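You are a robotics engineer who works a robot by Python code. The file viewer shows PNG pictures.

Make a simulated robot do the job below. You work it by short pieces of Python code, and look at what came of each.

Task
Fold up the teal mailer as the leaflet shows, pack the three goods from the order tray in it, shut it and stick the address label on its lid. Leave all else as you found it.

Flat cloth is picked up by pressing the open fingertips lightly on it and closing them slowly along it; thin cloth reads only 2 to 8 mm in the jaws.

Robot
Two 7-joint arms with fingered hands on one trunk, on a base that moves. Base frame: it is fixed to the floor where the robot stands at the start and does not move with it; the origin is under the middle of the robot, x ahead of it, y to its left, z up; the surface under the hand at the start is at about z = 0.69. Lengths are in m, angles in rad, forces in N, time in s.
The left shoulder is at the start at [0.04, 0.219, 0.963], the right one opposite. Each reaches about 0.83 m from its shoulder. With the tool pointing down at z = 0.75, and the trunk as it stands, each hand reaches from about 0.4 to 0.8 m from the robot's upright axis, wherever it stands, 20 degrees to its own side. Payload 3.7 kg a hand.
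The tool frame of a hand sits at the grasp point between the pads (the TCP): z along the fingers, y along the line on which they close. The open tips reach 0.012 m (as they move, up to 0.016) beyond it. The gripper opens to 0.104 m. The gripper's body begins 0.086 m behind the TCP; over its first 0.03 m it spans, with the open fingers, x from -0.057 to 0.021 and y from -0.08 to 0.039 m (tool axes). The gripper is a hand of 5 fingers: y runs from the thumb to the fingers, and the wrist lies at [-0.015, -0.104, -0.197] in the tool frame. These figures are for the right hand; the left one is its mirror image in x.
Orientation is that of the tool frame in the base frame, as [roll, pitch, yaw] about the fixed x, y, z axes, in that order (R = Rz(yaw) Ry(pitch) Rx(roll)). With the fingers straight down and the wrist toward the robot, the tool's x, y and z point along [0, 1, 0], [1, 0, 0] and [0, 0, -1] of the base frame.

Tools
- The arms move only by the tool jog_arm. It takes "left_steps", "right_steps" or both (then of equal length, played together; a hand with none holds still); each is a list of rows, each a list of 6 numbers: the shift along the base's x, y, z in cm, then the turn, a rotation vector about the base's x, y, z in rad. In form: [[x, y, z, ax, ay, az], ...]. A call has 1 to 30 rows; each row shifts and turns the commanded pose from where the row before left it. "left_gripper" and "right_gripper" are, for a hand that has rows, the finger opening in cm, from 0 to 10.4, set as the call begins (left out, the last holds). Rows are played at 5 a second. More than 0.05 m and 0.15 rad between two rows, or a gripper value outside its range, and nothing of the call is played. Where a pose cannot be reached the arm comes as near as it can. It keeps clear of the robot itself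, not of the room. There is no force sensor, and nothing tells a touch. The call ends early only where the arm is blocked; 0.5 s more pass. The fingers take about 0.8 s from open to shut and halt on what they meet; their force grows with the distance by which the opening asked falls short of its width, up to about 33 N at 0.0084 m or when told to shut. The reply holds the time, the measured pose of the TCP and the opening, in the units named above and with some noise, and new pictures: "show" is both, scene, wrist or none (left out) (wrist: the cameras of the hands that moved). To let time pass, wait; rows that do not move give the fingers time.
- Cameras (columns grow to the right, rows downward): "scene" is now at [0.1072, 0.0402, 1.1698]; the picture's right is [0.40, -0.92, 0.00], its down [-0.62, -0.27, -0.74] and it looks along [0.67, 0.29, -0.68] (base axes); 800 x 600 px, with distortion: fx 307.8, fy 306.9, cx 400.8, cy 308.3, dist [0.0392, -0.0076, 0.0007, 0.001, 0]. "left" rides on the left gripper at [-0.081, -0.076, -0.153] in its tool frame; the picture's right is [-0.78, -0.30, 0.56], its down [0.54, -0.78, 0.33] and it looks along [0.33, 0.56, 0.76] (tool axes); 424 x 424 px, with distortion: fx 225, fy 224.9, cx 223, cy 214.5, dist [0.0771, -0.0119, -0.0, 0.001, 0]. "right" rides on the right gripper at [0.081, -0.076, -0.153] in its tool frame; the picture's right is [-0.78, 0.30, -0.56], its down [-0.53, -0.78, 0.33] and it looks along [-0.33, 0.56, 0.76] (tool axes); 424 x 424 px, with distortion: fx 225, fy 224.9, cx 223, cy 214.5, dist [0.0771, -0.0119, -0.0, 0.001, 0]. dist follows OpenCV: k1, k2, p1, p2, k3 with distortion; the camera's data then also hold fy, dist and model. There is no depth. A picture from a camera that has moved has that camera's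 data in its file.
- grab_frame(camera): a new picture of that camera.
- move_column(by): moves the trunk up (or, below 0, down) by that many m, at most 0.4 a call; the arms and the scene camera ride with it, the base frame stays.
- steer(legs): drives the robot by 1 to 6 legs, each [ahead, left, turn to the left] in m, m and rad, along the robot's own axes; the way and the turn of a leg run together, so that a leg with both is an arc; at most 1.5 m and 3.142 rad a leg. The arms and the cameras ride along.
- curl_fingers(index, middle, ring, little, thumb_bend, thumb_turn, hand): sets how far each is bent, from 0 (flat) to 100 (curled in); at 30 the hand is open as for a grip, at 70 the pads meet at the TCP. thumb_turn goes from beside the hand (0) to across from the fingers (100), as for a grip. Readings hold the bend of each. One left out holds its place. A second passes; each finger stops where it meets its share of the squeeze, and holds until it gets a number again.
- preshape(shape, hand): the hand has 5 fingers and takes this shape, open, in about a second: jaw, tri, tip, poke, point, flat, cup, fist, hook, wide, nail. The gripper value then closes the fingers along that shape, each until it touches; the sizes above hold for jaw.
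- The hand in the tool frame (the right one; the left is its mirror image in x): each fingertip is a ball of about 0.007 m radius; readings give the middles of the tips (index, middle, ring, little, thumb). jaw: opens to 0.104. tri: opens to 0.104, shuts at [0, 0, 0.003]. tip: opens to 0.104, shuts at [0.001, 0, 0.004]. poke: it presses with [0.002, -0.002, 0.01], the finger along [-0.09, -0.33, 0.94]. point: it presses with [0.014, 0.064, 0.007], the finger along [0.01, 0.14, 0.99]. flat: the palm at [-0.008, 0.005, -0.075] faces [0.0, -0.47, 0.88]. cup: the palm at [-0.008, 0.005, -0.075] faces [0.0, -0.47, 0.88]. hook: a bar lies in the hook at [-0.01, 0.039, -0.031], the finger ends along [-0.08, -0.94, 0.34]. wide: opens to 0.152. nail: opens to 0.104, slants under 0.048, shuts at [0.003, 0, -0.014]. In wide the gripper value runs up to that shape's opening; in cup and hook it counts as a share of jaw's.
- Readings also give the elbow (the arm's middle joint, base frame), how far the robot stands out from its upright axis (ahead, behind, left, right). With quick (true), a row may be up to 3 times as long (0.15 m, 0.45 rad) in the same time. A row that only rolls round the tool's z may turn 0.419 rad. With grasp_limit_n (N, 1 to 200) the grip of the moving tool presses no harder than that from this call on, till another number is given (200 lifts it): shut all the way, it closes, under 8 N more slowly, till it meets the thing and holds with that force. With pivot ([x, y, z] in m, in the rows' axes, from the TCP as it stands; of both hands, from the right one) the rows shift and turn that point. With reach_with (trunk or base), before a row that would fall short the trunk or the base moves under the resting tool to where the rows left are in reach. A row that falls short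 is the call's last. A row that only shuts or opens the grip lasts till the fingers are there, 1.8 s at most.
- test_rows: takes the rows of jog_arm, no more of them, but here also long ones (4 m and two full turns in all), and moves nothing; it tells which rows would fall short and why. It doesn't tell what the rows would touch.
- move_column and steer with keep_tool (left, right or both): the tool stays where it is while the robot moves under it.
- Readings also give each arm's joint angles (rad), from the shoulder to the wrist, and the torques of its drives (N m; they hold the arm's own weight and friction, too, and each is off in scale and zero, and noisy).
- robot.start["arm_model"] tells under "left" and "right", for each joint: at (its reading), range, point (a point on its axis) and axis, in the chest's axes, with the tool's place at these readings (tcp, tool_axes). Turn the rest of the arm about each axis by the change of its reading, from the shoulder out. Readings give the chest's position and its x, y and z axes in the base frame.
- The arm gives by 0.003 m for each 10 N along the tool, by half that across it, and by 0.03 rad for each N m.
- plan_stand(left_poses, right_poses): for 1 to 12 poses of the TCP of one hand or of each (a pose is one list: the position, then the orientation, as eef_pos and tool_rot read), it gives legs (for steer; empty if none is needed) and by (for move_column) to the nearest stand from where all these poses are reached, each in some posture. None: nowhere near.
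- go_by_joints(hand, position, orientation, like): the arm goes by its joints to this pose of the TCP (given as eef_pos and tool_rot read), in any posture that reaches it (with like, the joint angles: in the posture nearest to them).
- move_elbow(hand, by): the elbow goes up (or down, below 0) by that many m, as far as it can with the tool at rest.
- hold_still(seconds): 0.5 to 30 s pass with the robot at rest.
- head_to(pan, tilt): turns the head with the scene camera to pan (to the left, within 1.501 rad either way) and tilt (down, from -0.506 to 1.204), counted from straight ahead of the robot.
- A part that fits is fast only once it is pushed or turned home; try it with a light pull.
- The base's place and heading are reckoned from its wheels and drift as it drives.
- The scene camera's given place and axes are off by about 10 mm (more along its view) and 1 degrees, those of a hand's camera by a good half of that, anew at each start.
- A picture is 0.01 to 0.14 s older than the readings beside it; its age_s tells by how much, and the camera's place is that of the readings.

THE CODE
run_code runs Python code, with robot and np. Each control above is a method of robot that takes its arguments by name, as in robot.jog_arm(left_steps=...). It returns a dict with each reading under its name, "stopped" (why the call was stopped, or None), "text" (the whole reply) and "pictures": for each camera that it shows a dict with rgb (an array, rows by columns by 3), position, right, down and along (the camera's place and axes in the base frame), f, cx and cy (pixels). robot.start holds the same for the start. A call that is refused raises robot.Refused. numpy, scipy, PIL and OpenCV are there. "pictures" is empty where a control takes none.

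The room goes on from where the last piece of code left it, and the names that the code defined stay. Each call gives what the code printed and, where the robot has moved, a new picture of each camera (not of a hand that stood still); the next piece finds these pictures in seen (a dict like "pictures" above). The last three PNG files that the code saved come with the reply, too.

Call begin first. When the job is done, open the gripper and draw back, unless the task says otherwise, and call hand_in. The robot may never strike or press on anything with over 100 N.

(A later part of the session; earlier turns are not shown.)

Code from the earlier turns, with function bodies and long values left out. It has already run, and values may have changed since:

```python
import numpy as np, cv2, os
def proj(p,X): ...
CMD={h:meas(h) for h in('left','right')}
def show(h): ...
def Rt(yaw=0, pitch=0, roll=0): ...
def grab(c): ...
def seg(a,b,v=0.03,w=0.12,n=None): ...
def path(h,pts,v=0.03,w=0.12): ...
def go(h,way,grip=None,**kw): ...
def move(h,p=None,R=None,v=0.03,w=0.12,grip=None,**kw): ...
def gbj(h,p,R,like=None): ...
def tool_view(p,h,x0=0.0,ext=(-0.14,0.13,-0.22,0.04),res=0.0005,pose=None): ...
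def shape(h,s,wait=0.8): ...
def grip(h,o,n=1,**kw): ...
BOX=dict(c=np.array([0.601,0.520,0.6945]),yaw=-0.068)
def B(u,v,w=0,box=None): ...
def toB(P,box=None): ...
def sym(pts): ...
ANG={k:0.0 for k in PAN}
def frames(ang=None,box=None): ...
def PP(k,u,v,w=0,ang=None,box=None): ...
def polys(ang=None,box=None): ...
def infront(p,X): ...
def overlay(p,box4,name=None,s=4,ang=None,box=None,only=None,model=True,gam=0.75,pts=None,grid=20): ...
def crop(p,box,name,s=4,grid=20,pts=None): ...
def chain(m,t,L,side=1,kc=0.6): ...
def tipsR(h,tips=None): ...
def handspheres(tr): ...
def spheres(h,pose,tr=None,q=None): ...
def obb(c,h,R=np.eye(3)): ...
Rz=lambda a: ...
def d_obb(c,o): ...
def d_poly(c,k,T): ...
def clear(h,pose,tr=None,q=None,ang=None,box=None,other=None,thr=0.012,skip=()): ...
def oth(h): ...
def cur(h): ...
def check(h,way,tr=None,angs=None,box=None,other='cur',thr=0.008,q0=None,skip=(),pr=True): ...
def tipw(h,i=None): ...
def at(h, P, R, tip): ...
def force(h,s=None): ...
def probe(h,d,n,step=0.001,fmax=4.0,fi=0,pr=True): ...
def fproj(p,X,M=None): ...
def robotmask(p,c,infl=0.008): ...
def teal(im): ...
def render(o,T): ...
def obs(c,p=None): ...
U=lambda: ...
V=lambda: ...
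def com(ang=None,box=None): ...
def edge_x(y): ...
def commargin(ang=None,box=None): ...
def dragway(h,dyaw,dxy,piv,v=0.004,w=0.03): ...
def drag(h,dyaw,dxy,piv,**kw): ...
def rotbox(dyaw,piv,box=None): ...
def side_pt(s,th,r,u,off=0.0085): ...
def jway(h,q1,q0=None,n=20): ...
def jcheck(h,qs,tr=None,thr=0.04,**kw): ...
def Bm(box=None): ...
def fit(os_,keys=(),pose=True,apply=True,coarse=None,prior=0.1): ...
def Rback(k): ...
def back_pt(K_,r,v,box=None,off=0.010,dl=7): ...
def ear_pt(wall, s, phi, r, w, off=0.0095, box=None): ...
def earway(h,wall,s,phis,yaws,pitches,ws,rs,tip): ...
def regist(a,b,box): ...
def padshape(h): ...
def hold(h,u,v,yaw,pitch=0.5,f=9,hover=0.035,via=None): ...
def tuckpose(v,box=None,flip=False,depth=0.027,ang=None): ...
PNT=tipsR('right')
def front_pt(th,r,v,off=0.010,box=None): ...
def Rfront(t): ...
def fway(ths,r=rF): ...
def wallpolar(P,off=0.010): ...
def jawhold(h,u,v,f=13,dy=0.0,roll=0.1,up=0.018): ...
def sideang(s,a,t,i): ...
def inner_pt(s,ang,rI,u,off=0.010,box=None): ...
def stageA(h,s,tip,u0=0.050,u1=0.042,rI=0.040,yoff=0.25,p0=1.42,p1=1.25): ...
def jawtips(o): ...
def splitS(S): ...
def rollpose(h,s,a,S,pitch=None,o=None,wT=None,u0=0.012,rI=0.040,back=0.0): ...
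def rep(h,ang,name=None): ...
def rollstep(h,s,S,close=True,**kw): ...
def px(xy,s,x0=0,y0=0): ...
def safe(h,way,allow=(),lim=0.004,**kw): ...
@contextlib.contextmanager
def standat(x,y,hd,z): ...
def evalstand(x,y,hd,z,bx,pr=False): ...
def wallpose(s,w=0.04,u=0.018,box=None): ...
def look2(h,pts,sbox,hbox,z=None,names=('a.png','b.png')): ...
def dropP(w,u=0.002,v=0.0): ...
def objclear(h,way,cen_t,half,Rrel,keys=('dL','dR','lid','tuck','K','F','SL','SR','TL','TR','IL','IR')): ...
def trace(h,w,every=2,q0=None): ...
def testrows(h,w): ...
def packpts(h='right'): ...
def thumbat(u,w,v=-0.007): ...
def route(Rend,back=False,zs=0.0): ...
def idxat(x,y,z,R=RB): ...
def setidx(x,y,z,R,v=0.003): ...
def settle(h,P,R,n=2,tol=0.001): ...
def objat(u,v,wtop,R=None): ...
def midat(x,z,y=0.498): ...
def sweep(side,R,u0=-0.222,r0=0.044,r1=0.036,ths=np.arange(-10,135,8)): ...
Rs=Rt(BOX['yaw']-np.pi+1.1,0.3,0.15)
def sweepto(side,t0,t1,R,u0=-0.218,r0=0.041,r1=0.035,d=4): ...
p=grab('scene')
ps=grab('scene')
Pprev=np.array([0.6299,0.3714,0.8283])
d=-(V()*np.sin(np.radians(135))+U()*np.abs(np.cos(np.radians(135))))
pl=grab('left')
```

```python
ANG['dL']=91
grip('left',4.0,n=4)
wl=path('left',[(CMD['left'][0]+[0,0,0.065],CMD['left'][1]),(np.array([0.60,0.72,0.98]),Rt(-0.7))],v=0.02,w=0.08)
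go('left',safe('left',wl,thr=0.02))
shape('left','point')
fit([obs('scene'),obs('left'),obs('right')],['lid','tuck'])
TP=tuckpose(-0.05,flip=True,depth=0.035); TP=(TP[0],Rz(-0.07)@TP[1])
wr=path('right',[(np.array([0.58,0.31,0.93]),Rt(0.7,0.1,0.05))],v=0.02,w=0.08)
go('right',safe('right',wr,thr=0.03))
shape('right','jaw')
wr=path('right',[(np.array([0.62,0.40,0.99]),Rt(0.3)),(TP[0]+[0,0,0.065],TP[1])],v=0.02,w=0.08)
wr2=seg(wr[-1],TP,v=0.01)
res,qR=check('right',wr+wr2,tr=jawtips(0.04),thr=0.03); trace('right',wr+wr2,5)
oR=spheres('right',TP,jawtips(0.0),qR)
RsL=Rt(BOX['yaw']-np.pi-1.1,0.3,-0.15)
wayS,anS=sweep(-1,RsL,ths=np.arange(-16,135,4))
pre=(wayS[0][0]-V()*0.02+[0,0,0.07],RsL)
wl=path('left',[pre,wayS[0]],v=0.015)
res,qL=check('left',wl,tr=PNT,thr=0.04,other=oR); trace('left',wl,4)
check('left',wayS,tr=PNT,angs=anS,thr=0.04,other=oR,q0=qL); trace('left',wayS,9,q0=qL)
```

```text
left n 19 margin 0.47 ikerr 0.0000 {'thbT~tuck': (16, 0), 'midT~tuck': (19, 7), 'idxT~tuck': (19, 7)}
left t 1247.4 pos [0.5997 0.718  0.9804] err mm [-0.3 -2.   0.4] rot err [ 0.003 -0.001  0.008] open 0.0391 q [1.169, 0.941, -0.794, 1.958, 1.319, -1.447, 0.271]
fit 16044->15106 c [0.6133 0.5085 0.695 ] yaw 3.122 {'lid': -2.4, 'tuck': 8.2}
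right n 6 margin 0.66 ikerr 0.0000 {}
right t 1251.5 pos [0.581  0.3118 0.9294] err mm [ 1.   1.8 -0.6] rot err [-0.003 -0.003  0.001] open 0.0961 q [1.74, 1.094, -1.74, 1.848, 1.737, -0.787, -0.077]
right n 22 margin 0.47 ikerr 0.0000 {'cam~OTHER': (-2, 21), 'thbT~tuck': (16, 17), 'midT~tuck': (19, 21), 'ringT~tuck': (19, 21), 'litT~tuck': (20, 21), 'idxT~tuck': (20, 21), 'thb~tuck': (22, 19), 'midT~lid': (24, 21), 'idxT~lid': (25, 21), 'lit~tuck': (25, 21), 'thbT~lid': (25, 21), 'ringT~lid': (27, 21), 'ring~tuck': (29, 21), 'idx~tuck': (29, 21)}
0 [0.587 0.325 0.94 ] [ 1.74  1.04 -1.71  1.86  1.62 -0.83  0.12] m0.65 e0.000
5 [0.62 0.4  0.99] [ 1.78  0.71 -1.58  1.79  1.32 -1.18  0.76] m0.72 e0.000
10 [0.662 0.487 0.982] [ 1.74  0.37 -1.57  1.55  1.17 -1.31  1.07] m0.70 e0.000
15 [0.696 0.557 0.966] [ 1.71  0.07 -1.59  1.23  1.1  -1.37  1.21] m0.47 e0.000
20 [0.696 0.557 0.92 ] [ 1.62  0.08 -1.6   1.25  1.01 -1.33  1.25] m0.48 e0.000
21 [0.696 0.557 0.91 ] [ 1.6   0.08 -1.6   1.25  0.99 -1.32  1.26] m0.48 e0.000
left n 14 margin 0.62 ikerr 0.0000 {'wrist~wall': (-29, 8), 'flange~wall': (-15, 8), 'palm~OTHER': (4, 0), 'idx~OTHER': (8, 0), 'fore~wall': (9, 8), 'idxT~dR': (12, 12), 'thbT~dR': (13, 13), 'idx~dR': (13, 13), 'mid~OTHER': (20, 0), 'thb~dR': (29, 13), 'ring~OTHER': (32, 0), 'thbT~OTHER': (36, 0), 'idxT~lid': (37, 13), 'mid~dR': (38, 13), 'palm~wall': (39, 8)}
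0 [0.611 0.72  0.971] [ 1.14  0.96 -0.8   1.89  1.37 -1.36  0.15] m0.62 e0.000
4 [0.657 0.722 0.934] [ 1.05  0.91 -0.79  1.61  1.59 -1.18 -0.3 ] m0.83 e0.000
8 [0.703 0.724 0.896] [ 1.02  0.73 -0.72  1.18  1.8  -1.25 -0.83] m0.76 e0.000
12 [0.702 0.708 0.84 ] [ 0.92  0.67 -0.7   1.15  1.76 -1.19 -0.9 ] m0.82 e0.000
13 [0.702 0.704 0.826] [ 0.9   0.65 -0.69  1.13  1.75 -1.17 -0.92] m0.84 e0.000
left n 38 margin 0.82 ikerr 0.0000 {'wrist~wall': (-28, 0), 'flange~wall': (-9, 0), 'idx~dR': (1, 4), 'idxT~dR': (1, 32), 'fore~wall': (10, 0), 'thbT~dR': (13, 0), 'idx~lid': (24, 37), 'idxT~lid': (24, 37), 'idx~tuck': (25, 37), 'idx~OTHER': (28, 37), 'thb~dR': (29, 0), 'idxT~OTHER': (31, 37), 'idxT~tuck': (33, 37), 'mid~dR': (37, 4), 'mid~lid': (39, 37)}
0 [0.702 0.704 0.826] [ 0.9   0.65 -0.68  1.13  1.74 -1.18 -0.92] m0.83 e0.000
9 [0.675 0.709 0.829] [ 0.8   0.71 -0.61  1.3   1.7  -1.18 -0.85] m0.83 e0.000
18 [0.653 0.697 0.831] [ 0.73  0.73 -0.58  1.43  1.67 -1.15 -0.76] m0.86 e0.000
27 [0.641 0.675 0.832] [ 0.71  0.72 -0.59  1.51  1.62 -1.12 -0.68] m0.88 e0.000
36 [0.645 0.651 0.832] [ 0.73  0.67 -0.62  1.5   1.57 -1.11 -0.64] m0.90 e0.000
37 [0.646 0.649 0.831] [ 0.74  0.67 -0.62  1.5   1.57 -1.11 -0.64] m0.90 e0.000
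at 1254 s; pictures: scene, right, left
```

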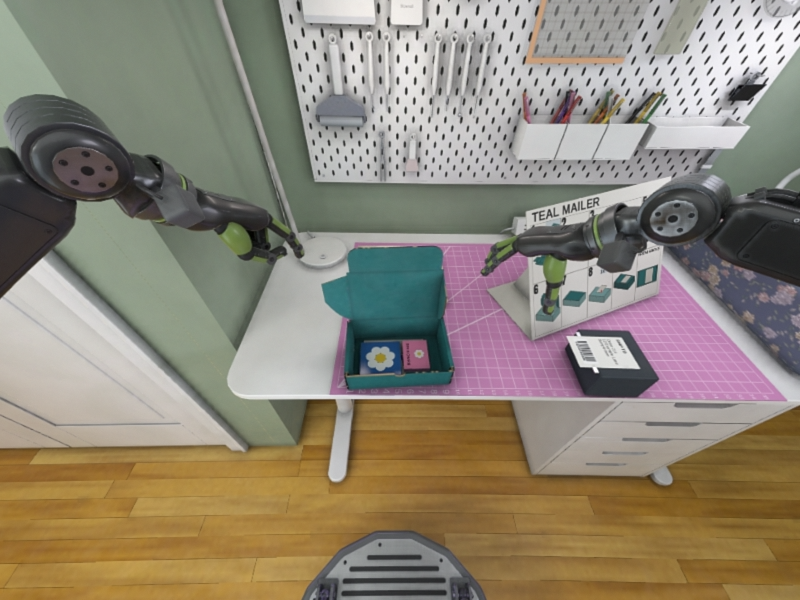

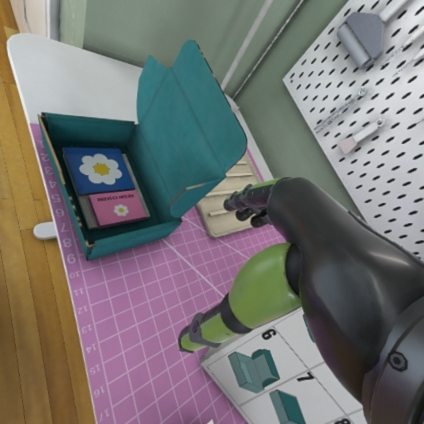

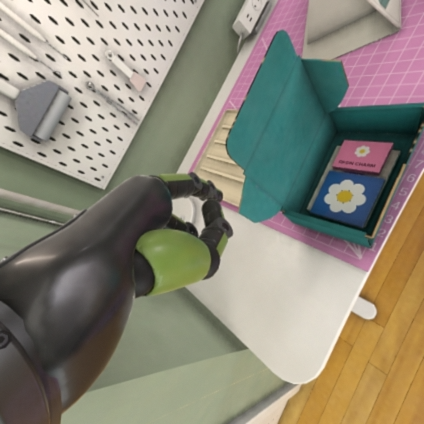

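```python
by=BOX['yaw']-np.pi
out=[]
for yaw in (0.5,0.65,0.8,0.95):
  for pit in (0.0,0.15,0.3,0.5):
    for rol in (0,0.15,0.3,0.45):
        way,an=sweep(-1,Rt(by-yaw,pit,-rol),u0=-0.218,r0=0.041,r1=0.036,ths=np.arange(-12,140,16))
        m={}
        for w,a in zip(way,an):
            for k,d in clear('left',w,PNT,None,a,None,oR,0.06).items():
                if k=='idxT~dR': continue
                m[k]=min(m.get(k,9),d+(0.02 if k=='idx~dR' else 0)-(0.01 if 'wall' in k else 0))
        kk=sorted(m,key=m.get)
        out.append((m[kk[0]],yaw,pit,rol,[(k,round(m[k]*1000)) for k in kk[:4]]))
for o in sorted(out,key=lambda x:-x[0])[:14]: print(o[1:])
```

```text
(0.5, 0.5, 0, [('thbT~dR', 12), ('idx~dR', 12), ('mid~dR', 24), ('idxT~lid', 25)])
(0.5, 0.5, 0.15, [('thbT~dR', 10), ('idx~dR', 14), ('mid~dR', 25), ('idxT~lid', 25)])
(0.8, 0.5, 0.3, [('thbT~dR', 10), ('wrist~wall', 19), ('idx~dR', 20), ('idxT~lid', 25)])
(0.5, 0.3, 0, [('thbT~dR', 10), ('idx~dR', 15), ('mid~dR', 22), ('idxT~lid', 25)])
(0.65, 0.5, 0, [('thbT~dR', 10), ('idx~dR', 14), ('thb~dR', 25), ('idxT~lid', 25)])
(0.65, 0.5, 0.45, [('thbT~dR', 10), ('idx~dR', 20), ('thb~dR', 25), ('idxT~lid', 25)])
(0.95, 0.5, 0, [('thbT~dR', 10), ('idx~dR', 16), ('idxT~lid', 25), ('thb~dR', 26)])
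(0.95, 0.5, 0.15, [('wrist~wall', 10), ('thbT~dR', 11), ('idx~dR', 19), ('flange~wall', 20)])
(0.5, 0.5, 0.3, [('thbT~dR', 10), ('idx~dR', 16), ('thb~dR', 25), ('idxT~lid', 25)])
(0.8, 0.5, 0.15, [('thbT~dR', 10), ('idx~dR', 17), ('idxT~lid', 25), ('thb~dR', 25)])
(0.5, 0.5, 0.45, [('thbT~dR', 9), ('idx~dR', 18), ('thb~dR', 25), ('idxT~lid', 25)])
(0.65, 0.5, 0.15, [('thbT~dR', 9), ('idx~dR', 16), ('thb~dR', 25), ('idxT~lid', 25)])
(0.65, 0.5, 0.3, [('thbT~dR', 9), ('idx~dR', 18), ('thb~dR', 25), ('idxT~lid', 25)])
(0.8, 0.5, 0, [('thbT~dR', 9), ('idx~dR', 15), ('thb~dR', 25), ('idxT~lid', 25)])
at 1254 s; pictures: none, as the robot has not moved
```

```python
RsL=Rt(by-0.7,0.42,-0.35)
wayS,anS=sweep(-1,RsL,u0=-0.218,r0=0.041,r1=0.036,ths=np.arange(-16,135,4))
pre=(wayS[0][0]-V()*0.025+[0,0,0.07],RsL)
pre0=(pre[0]+U()*0.07-V()*0.02,RsL)
wl0=path('left',[pre0],v=0.015,w=0.08)
res,qL=check('left',wl0,thr=0.04); trace('left',wl0,3)
wl=seg(pre0,pre,v=0.015)+seg(pre,wayS[0],v=0.012)
res,qL2=check('left',wl,tr=PNT,thr=0.05,other=oR,q0=qL); trace('left',wl,4,q0=qL)
check('left',wayS,tr=PNT,angs=anS,thr=0.04,other=oR,q0=qL2); trace('left',wayS,9,q0=qL2)
go('left',safe('left',wl0))
go('right',safe('right',wr,tr=jawtips(0.04),thr=0.03),grip=4.0)
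go('right',seg(CMD['right'],(TP[0]+[0,0,0.02],TP[1]),v=0.01))
p=grab('right'); overlay(p,(0,0,424,424),'a.png',s=2.3,only=['lid','tuck','dL','dR'],pts=tipw('right'))
```

```text
left n 7 margin 0.56 ikerr 0.0000 {}
0 [0.602 0.722 0.966] [ 1.09  1.   -0.78  1.95  1.37 -1.31  0.21] m0.56 e0.000
3 [0.607 0.728 0.925] [ 0.83  1.12 -0.71  1.91  1.54 -0.94 -0.01] m0.60 e0.000
6 [0.612 0.734 0.883] [ 0.54  1.11 -0.58  1.79  1.88 -0.73 -0.43] m0.73 e0.000
left n 12 margin 0.78 ikerr 0.0000 {'thbT~dR': (7, 11), 'idx~dR': (10, 11), 'idxT~dR': (11, 9), 'thb~dR': (23, 11), 'mid~dR': (29, 11), 'idxT~lid': (34, 11), 'flange~wall': (34, 4), 'wrist~wall': (36, 4), 'palm~wall': (37, 4), 'idx~lid': (40, 11), 'ring~dR': (45, 11), 'palm~dR': (49, 11), 'idxT~tuck': (49, 8)}
0 [0.626 0.73  0.883] [ 0.58  1.05 -0.58  1.73  1.85 -0.77 -0.42] m0.78 e0.000
4 [0.682 0.713 0.883] [ 0.73  0.85 -0.59  1.5   1.75 -0.89 -0.45] m1.01 e0.000
8 [0.682 0.699 0.843] [ 0.65  0.78 -0.56  1.47  1.7  -0.86 -0.5 ] m1.04 e0.000
11 [0.681 0.688 0.813] [ 0.6   0.72 -0.54  1.43  1.67 -0.85 -0.56] m1.08 e0.000
left n 38 margin 0.77 ikerr 0.0000 {'idx~dR': (-1, 4), 'idxT~dR': (1, 4), 'thbT~dR': (7, 0), 'thb~dR': (23, 0), 'idxT~lid': (25, 37), 'idx~lid': (25, 37), 'mid~dR': (29, 0), 'idx~tuck': (33, 37), 'idx~OTHER': (37, 37), 'idxT~tuck': (37, 37), 'wrist~wall': (37, 0), 'idxT~OTHER': (37, 37)}
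0 [0.681 0.688 0.813] [ 0.6   0.71 -0.53  1.43  1.66 -0.85 -0.56] m1.08 e0.000
9 [0.656 0.693 0.815] [ 0.49  0.73 -0.43  1.55  1.6  -0.87 -0.5 ] m0.96 e0.000
18 [0.634 0.682 0.817] [ 0.42  0.74 -0.39  1.66  1.53 -0.87 -0.42] m0.85 e0.000
27 [0.622 0.661 0.818] [ 0.4   0.71 -0.4   1.73  1.44 -0.86 -0.34] m0.78 e0.000
36 [0.625 0.638 0.818] [ 0.43  0.66 -0.43  1.73  1.37 -0.85 -0.28] m0.78 e0.000
37 [0.626 0.636 0.818] [ 0.43  0.66 -0.44  1.73  1.36 -0.85 -0.28] m0.79 e0.000
left n 7 margin 0.56 ikerr 0.0000 {}
left t 1257.6 pos [0.6136 0.7341 0.8844] err mm [ 1.3 -0.3  1.3] rot err [-0.001  0.001  0.004] open 0.0961 q [0.539, 1.096, -0.564, 1.789, 1.855, -0.737, -0.407]
right n 15 margin 0.47 ikerr 0.0000 {'idxT~tuck': (23, 11), 'midT~tuck': (24, 11), 'thbT~tuck': (28, 14), 'ringT~tuck': (28, 11)}
right t 1262.3 pos [0.6964 0.5576 0.9758] err mm [-0.1  0.7  0.5] rot err [-0.003  0.003  0.002] open 0.0409 q [1.862, 0.065, -1.784, 1.237, 1.299, -1.243, 1.251]
right t 1263.7 pos [0.6989 0.5563 0.9321] err mm [ 2.4 -0.6  1.8] rot err [-0.003  0.003  0.002] open 0.0409 q [1.794, 0.066, -1.831, 1.258, 1.23, -1.187, 1.311]
at 1264 s; pictures: scene, right, left, a.png
```

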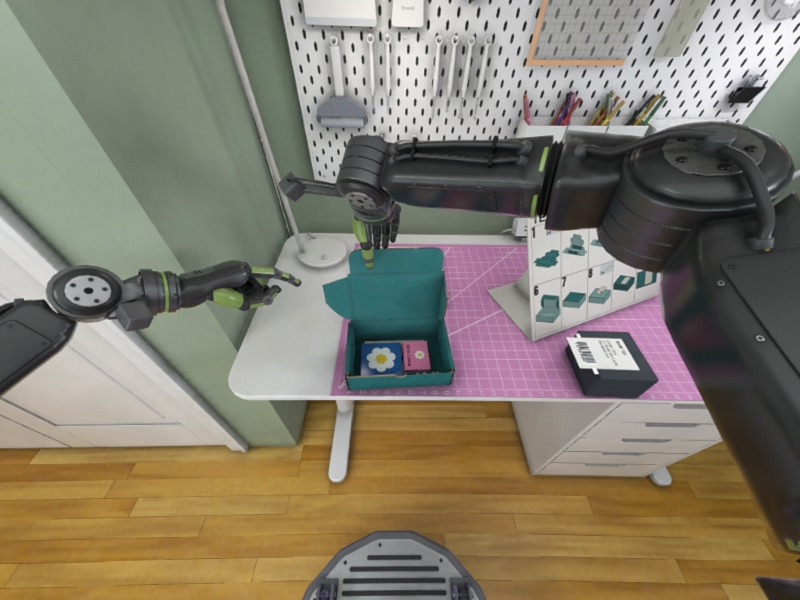

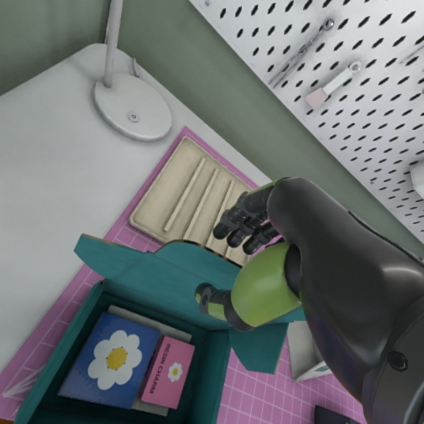

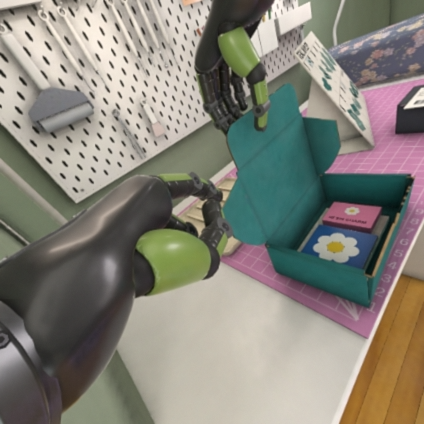

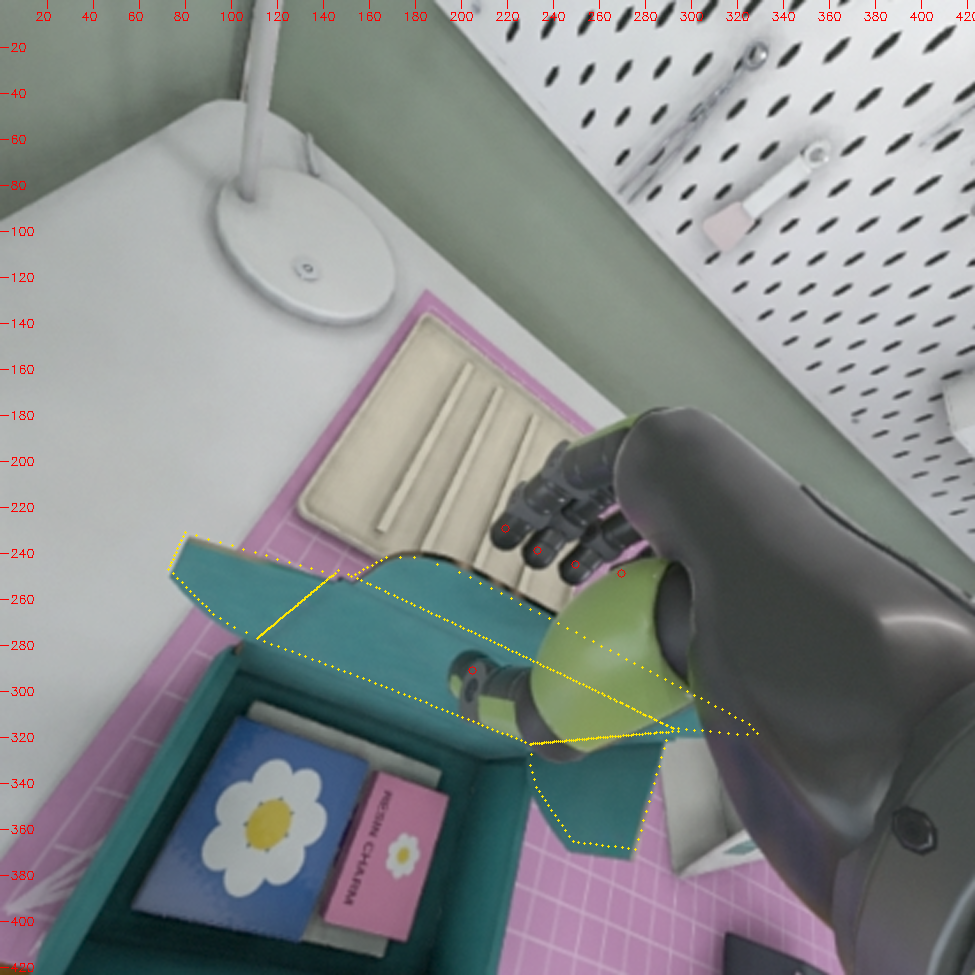

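```python
TP=tuckpose(-0.05,flip=True,depth=0.035); TP=(TP[0]+U()*0.002,Rz(0.07)@TP[1])
go('right',seg(CMD['right'],TP,v=0.008),pr=False)
grip('right',0,n=5,grasp_limit_n=30); show('right')
print(np.round(toB(tipw('right'))*1000,1))
fit([obs('scene'),obs('left'),obs('right')],['lid','tuck'],coarse=True)
by=BOX['yaw']-np.pi
RsL=Rt(by-0.7,0.42,-0.35)
wayS,anS=sweep(-1,RsL,u0=-0.218,r0=0.041,r1=0.036,ths=np.arange(-16,135,4))
pre=(wayS[0][0]-V()*0.025+[0,0,0.07],RsL)
wl=path('left',[pre,wayS[0]],v=0.012)
go('left',safe('left',wl,thr=0.04))
p=grab('right'); overlay(p,(0,140,300,424),'a.png',s=3,only=['lid','tuck','dL','dR'],pts=tipw('left'))
```

```text
right t 1267.3 pos [0.6964 0.5544 0.9116] err mm [ 1.9 -2.5  1.3] rot err [0.002 0.006 0.001] open 0.0001 q [1.773, 0.11, -1.857, 1.304, 1.232, -1.072, 1.21]
[[-86.  -55.1 212.5]
 [-85.4 -40.1 212.5]
 [-84.  -20.3 217. ]
 [-86.5  -6.2 228.2]
 [-73.3 -48.6 214.6]]
fit 24676->22067 c [0.6063 0.5167 0.695 ] yaw 3.053 {'lid': -2.0, 'tuck': 4.1}
left n 14 margin 0.76 ikerr 0.0000 {'thbT~dR': (6, 13), 'idx~dR': (10, 13), 'idxT~dR': (10, 11), 'wrist~wall': (18, 6), 'flange~wall': (18, 6), 'thb~dR': (22, 13), 'palm~wall': (29, 6), 'mid~dR': (30, 13), 'idxT~lid': (34, 13)}
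left t 1271.1 pos [0.687  0.6888 0.812 ] err mm [ 0.9 -2.4 -1.3] rot err [-0.002  0.005  0.002] open 0.0961 q [0.702, 0.738, -0.658, 1.346, 1.813, -0.864, -0.67]
at 1271 s; pictures: scene, right, left, a.png
```

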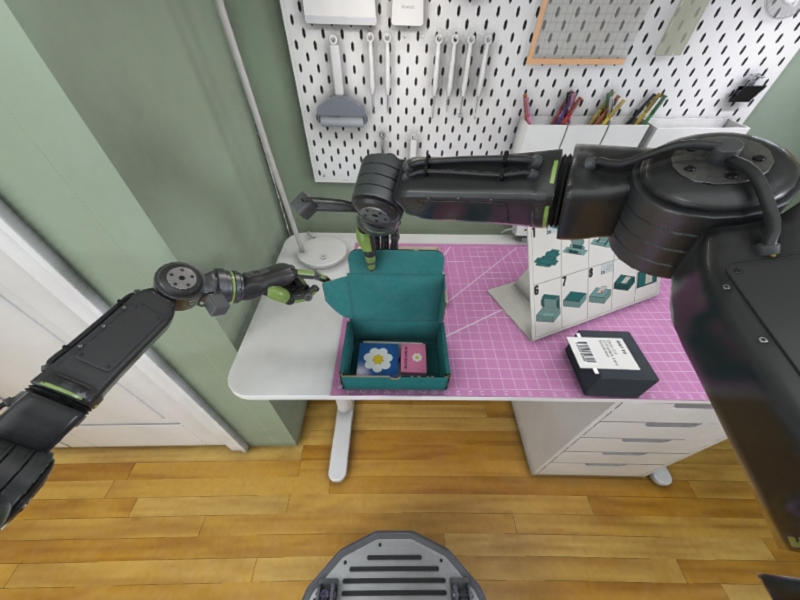

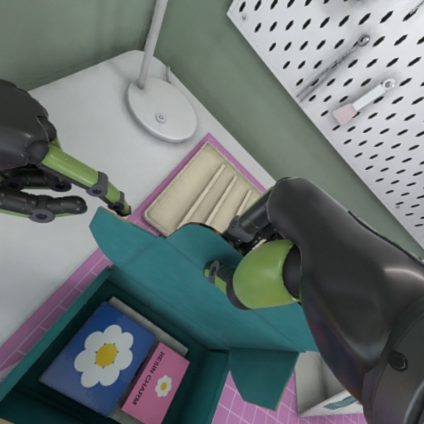

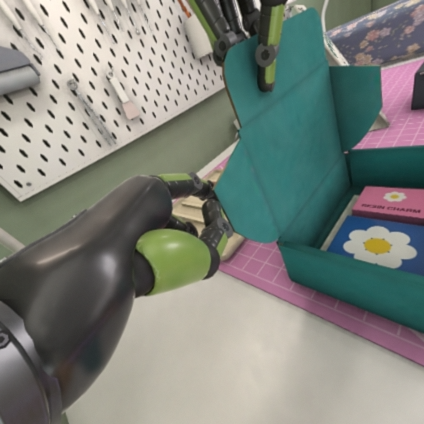

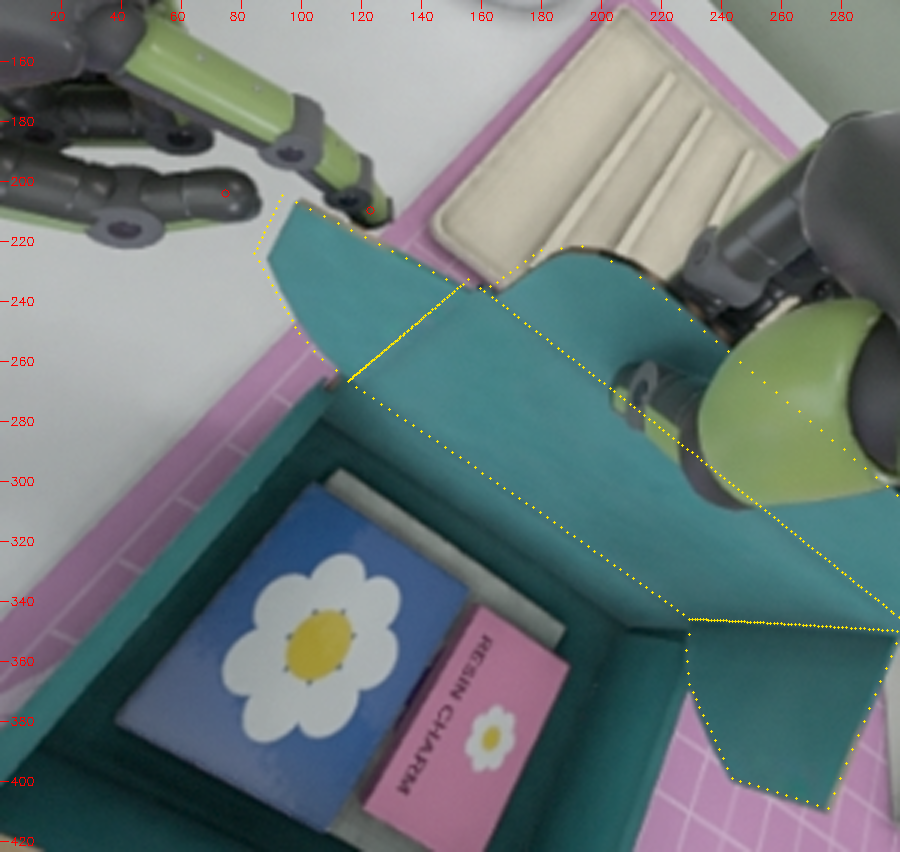

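```python
fit([obs('scene'),obs('left'),obs('right')],['lid','tuck'])
sweepto(-1,-14,55,RsL)
ANG['dR']=47
fit([obs('scene'),obs('left'),obs('right')],['lid','tuck','dR'],coarse=True)
p=grab('right'); overlay(p,(0,140,300,424),'a.png',s=3,only=['lid','tuck','dL','dR'],pts=tipw('left'))
if abs(ANG['dR']-47)<15:
    sweepto(-1,50,105,RsL)
    ANG['dR']=100
    fit([obs('scene'),obs('left'),obs('right')],['lid','tuck'])
    p=grab('right'); overlay(p,(40,180,240,380),'b.png',s=4.5,only=['lid','tuck','dL','dR'],pts=tipw('left'))
```

```text
fit 23993->23974 c [0.6066 0.5166 0.695 ] yaw 3.052 {'lid': -1.9, 'tuck': 3.6}
left t 1275.2 pos [0.6417 0.6895 0.8164] err mm [ 2.2  0.8 -0.8] rot err [-0.003  0.009  0.006] open 0.0961 q [0.579, 0.852, -0.639, 1.578, 1.784, -0.778, -0.557]
dF [-6.2  2.8  1.3] tip [ -54.3 -131.4  150.9] [-0.0128, 0.062, -0.0004]
fit 29351->22674 c [0.6044 0.507  0.695 ] yaw 3.148 {'lid': -3.4, 'tuck': 2.1, 'dR': 29.1}
at 1275 s; pictures: scene, left, a.png
```

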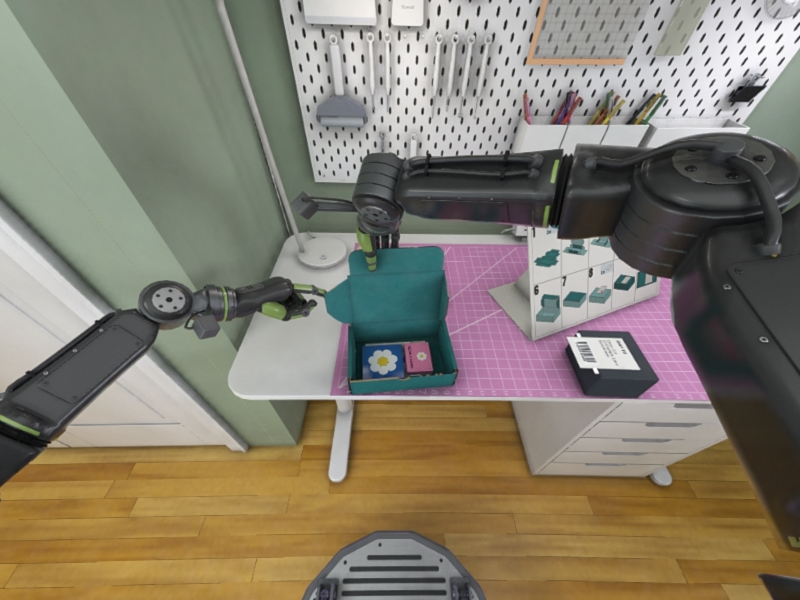

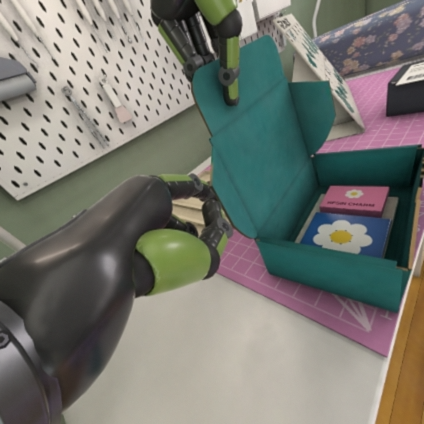

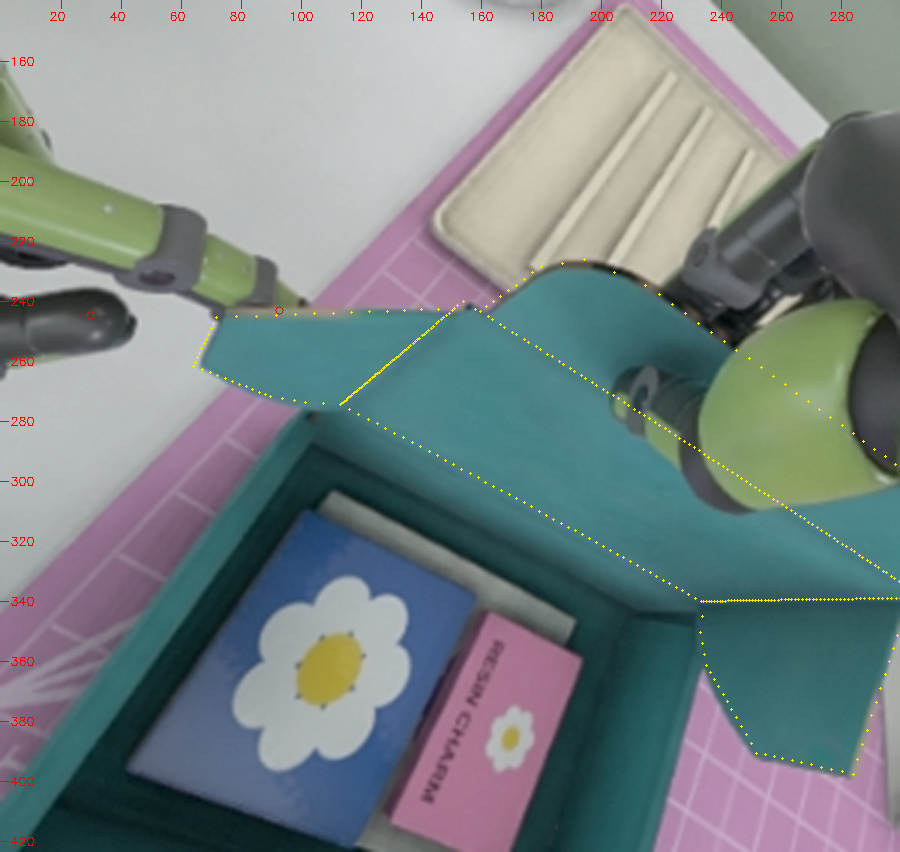

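```python
def fa(k,guess,pr=True):
    ANG[k]=guess
    os_=[obs('scene'),obs('left'),obs('right')]
    fit(os_,['lid','tuck',k],coarse=True)
print(np.round(toB(tipw('left',0))*1000,1), np.round(toB(PP('dR',-0.218,-0.0985-0.04,-0.010))*1000,1))
sweepto(-1,32,62,RsL); fa('dR',55)
p=grab('right'); overlay(p,(0,140,300,424),'a.png',s=3,only=['lid','tuck','dL','dR'],pts=tipw('left'))
```

```text
[ -68.9 -135.2  150.9] [ -68.9 -138.3  151.4]
left t 1277.2 pos [0.6254 0.6815 0.8176] err mm [ 1.2  0.4 -0.4] rot err [-0.003  0.008  0.007] open 0.0001 q [0.56, 0.89, -0.67, 1.656, 1.768, -0.721, -0.506]
dF [-1.1  0.2 -1. ] tip [ -52.6 -125.6  152.9] [-0.0139, 0.0635, -0.0002]
fit 23367->22661 c [0.6022 0.5051 0.695 ] yaw 3.170 {'lid': -4.2, 'tuck': 2.1, 'dR': 54.1}
at 1277 s; pictures: scene, left, a.png
```

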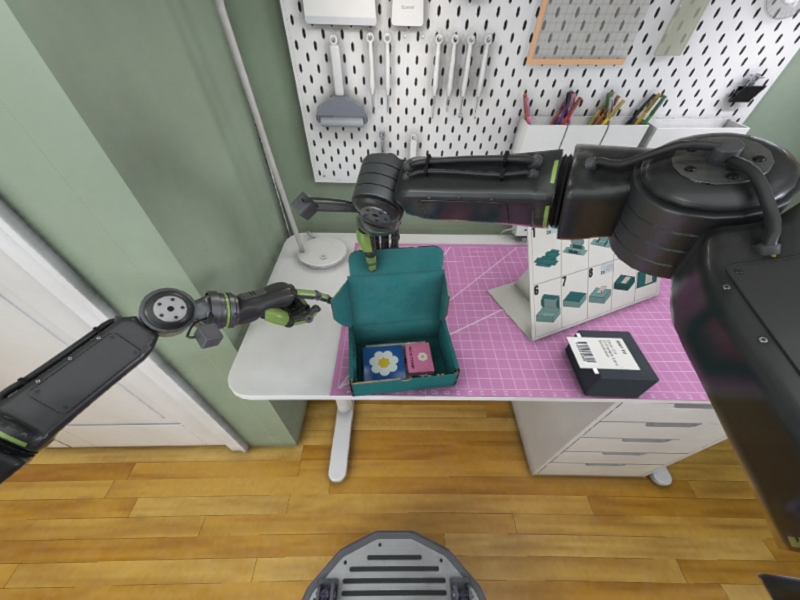

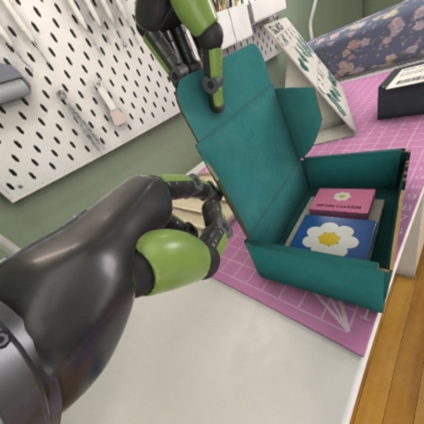

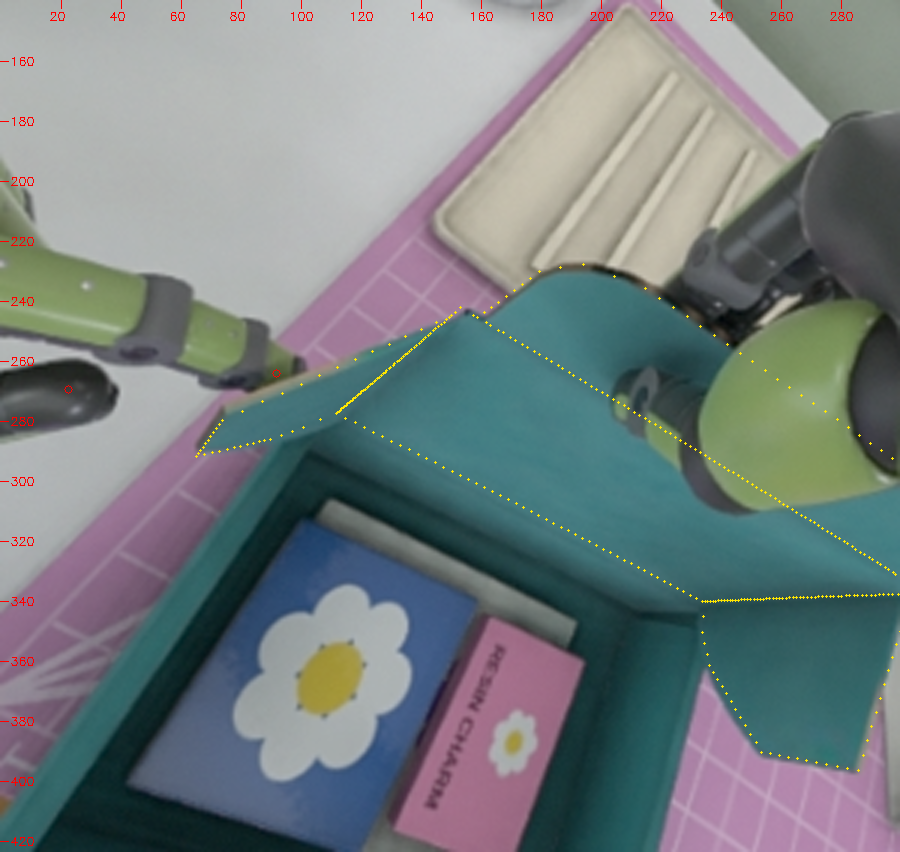

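```python
RsL2=Rt(BOX['yaw']-np.pi-0.85,0.42,-0.3)
sweepto(-1,58,103,lambda t: seg((np.zeros(3),RsL),(np.zeros(3),RsL2),n=45)[int(np.clip(t-58,0,44))][1],r0=0.040,r1=0.034)
ANG['dR']=100
fit([obs('scene'),obs('left'),obs('right')],['lid','tuck'])
p=grab('right'); overlay(p,(40,200,240,380),'a.png',s=4.5,only=['lid','tuck','dL','dR'],pts=tipw('left'))
```

```text
left t 1280.1 pos [0.6161 0.655  0.8189] err mm [ 0.8 -1.5 -0.8] rot err [-0.006  0.004  0.002] open 0.096 q [0.581, 0.876, -0.719, 1.73, 1.641, -0.681, -0.405]
dF [2.  1.7 2.8] tip [-44.3 -99.2 153.1] [-0.0144, 0.0621, 0.0002]
fit 24496->23988 c [0.6049 0.5059 0.695 ] yaw 3.149 {'lid': -3.0, 'tuck': 0.2}
at 1280 s; pictures: scene, left, a.png
```

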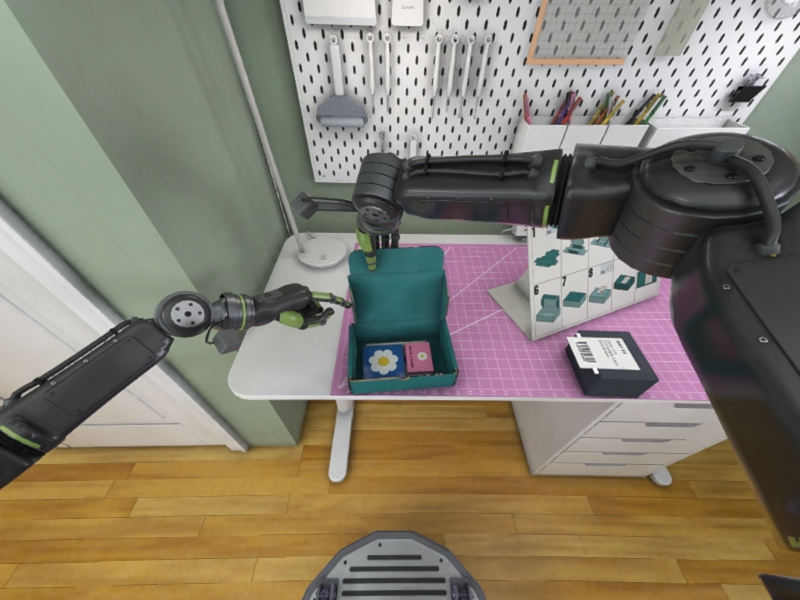

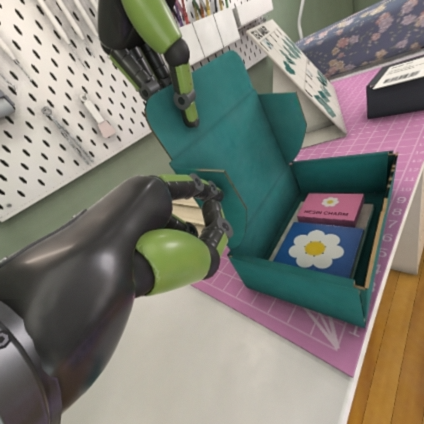

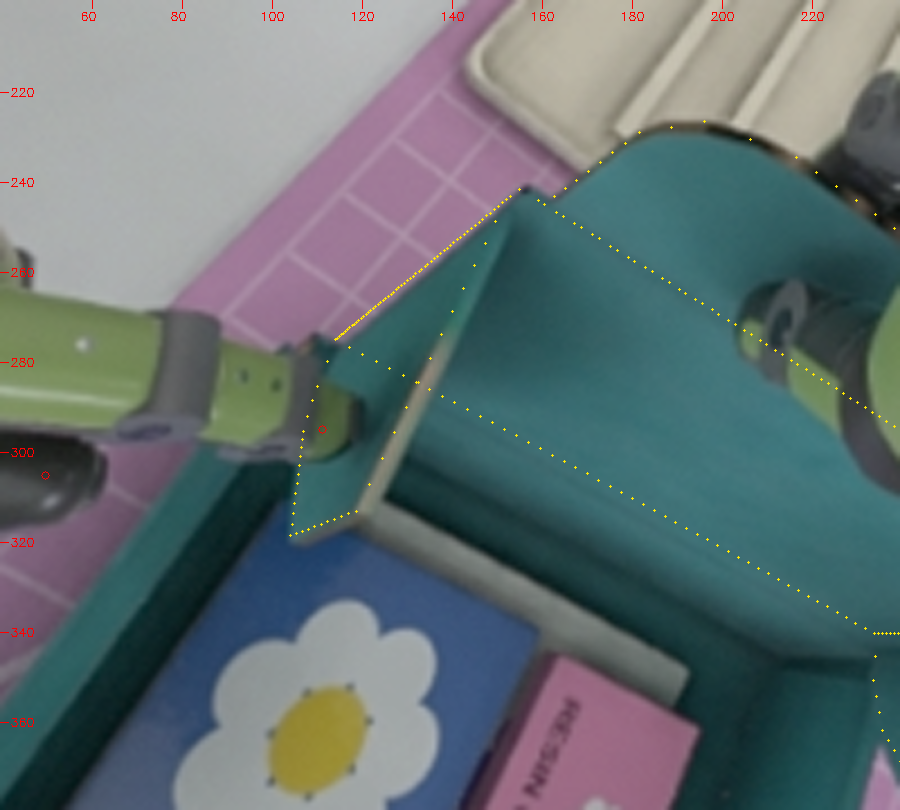

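```python
sweepto(-1,104,130,RsL2,r0=0.040,r1=0.034)
Ppk=CMD['left'][0].copy()
ANG['dR']=128
p=grab('right'); overlay(p,(40,200,240,380),'a.png',s=4.5,only=['lid','tuck','dL','dR'],pts=tipw('left'))
sweepto(-1,126,62,RsL2,r0=0.040,r1=0.034,d=6)
move('left',CMD['left'][0]-V()*0.015+U()*0.01,v=0.01,pr=False)
ANG['dR']=85
fit([obs('scene'),obs('left'),obs('right')],['lid','tuck'])
p=grab('right'); overlay(p,(60,220,180,340),'b.png',s=8,only=['lid','tuck','dL','dR'],pts=tipw('left'),grid=10)
```

```text
left t 1282.1 pos [0.6252 0.6388 0.8174] err mm [ 2.7 -1.6 -1.4] rot err [-0.001  0.006  0.001] open 0.0001 q [0.616, 0.827, -0.749, 1.705, 1.583, -0.682, -0.361]
dF [ 4.5 -3.8 -3.2] tip [-50.2 -83.6 151.5] [-0.0127, 0.0628, -0.0002]
left t 1284.8 pos [0.6299 0.6796 0.8182] err mm [ 3.3 -1.3 -0.2] rot err [0.001 0.004 0.002] open 0.0001 q [0.576, 0.885, -0.674, 1.663, 1.724, -0.733, -0.511]
dF [-2.5  3.1  0.2] tip [ -54.6 -123.8  152.4] [-0.0135, 0.0628, -0.0001]
fit 24471->22471 c [0.6078 0.5099 0.695 ] yaw 3.128 {'lid': -1.3, 'tuck': 2.4}
at 1286 s; pictures: scene, left, a.png, b.png
```

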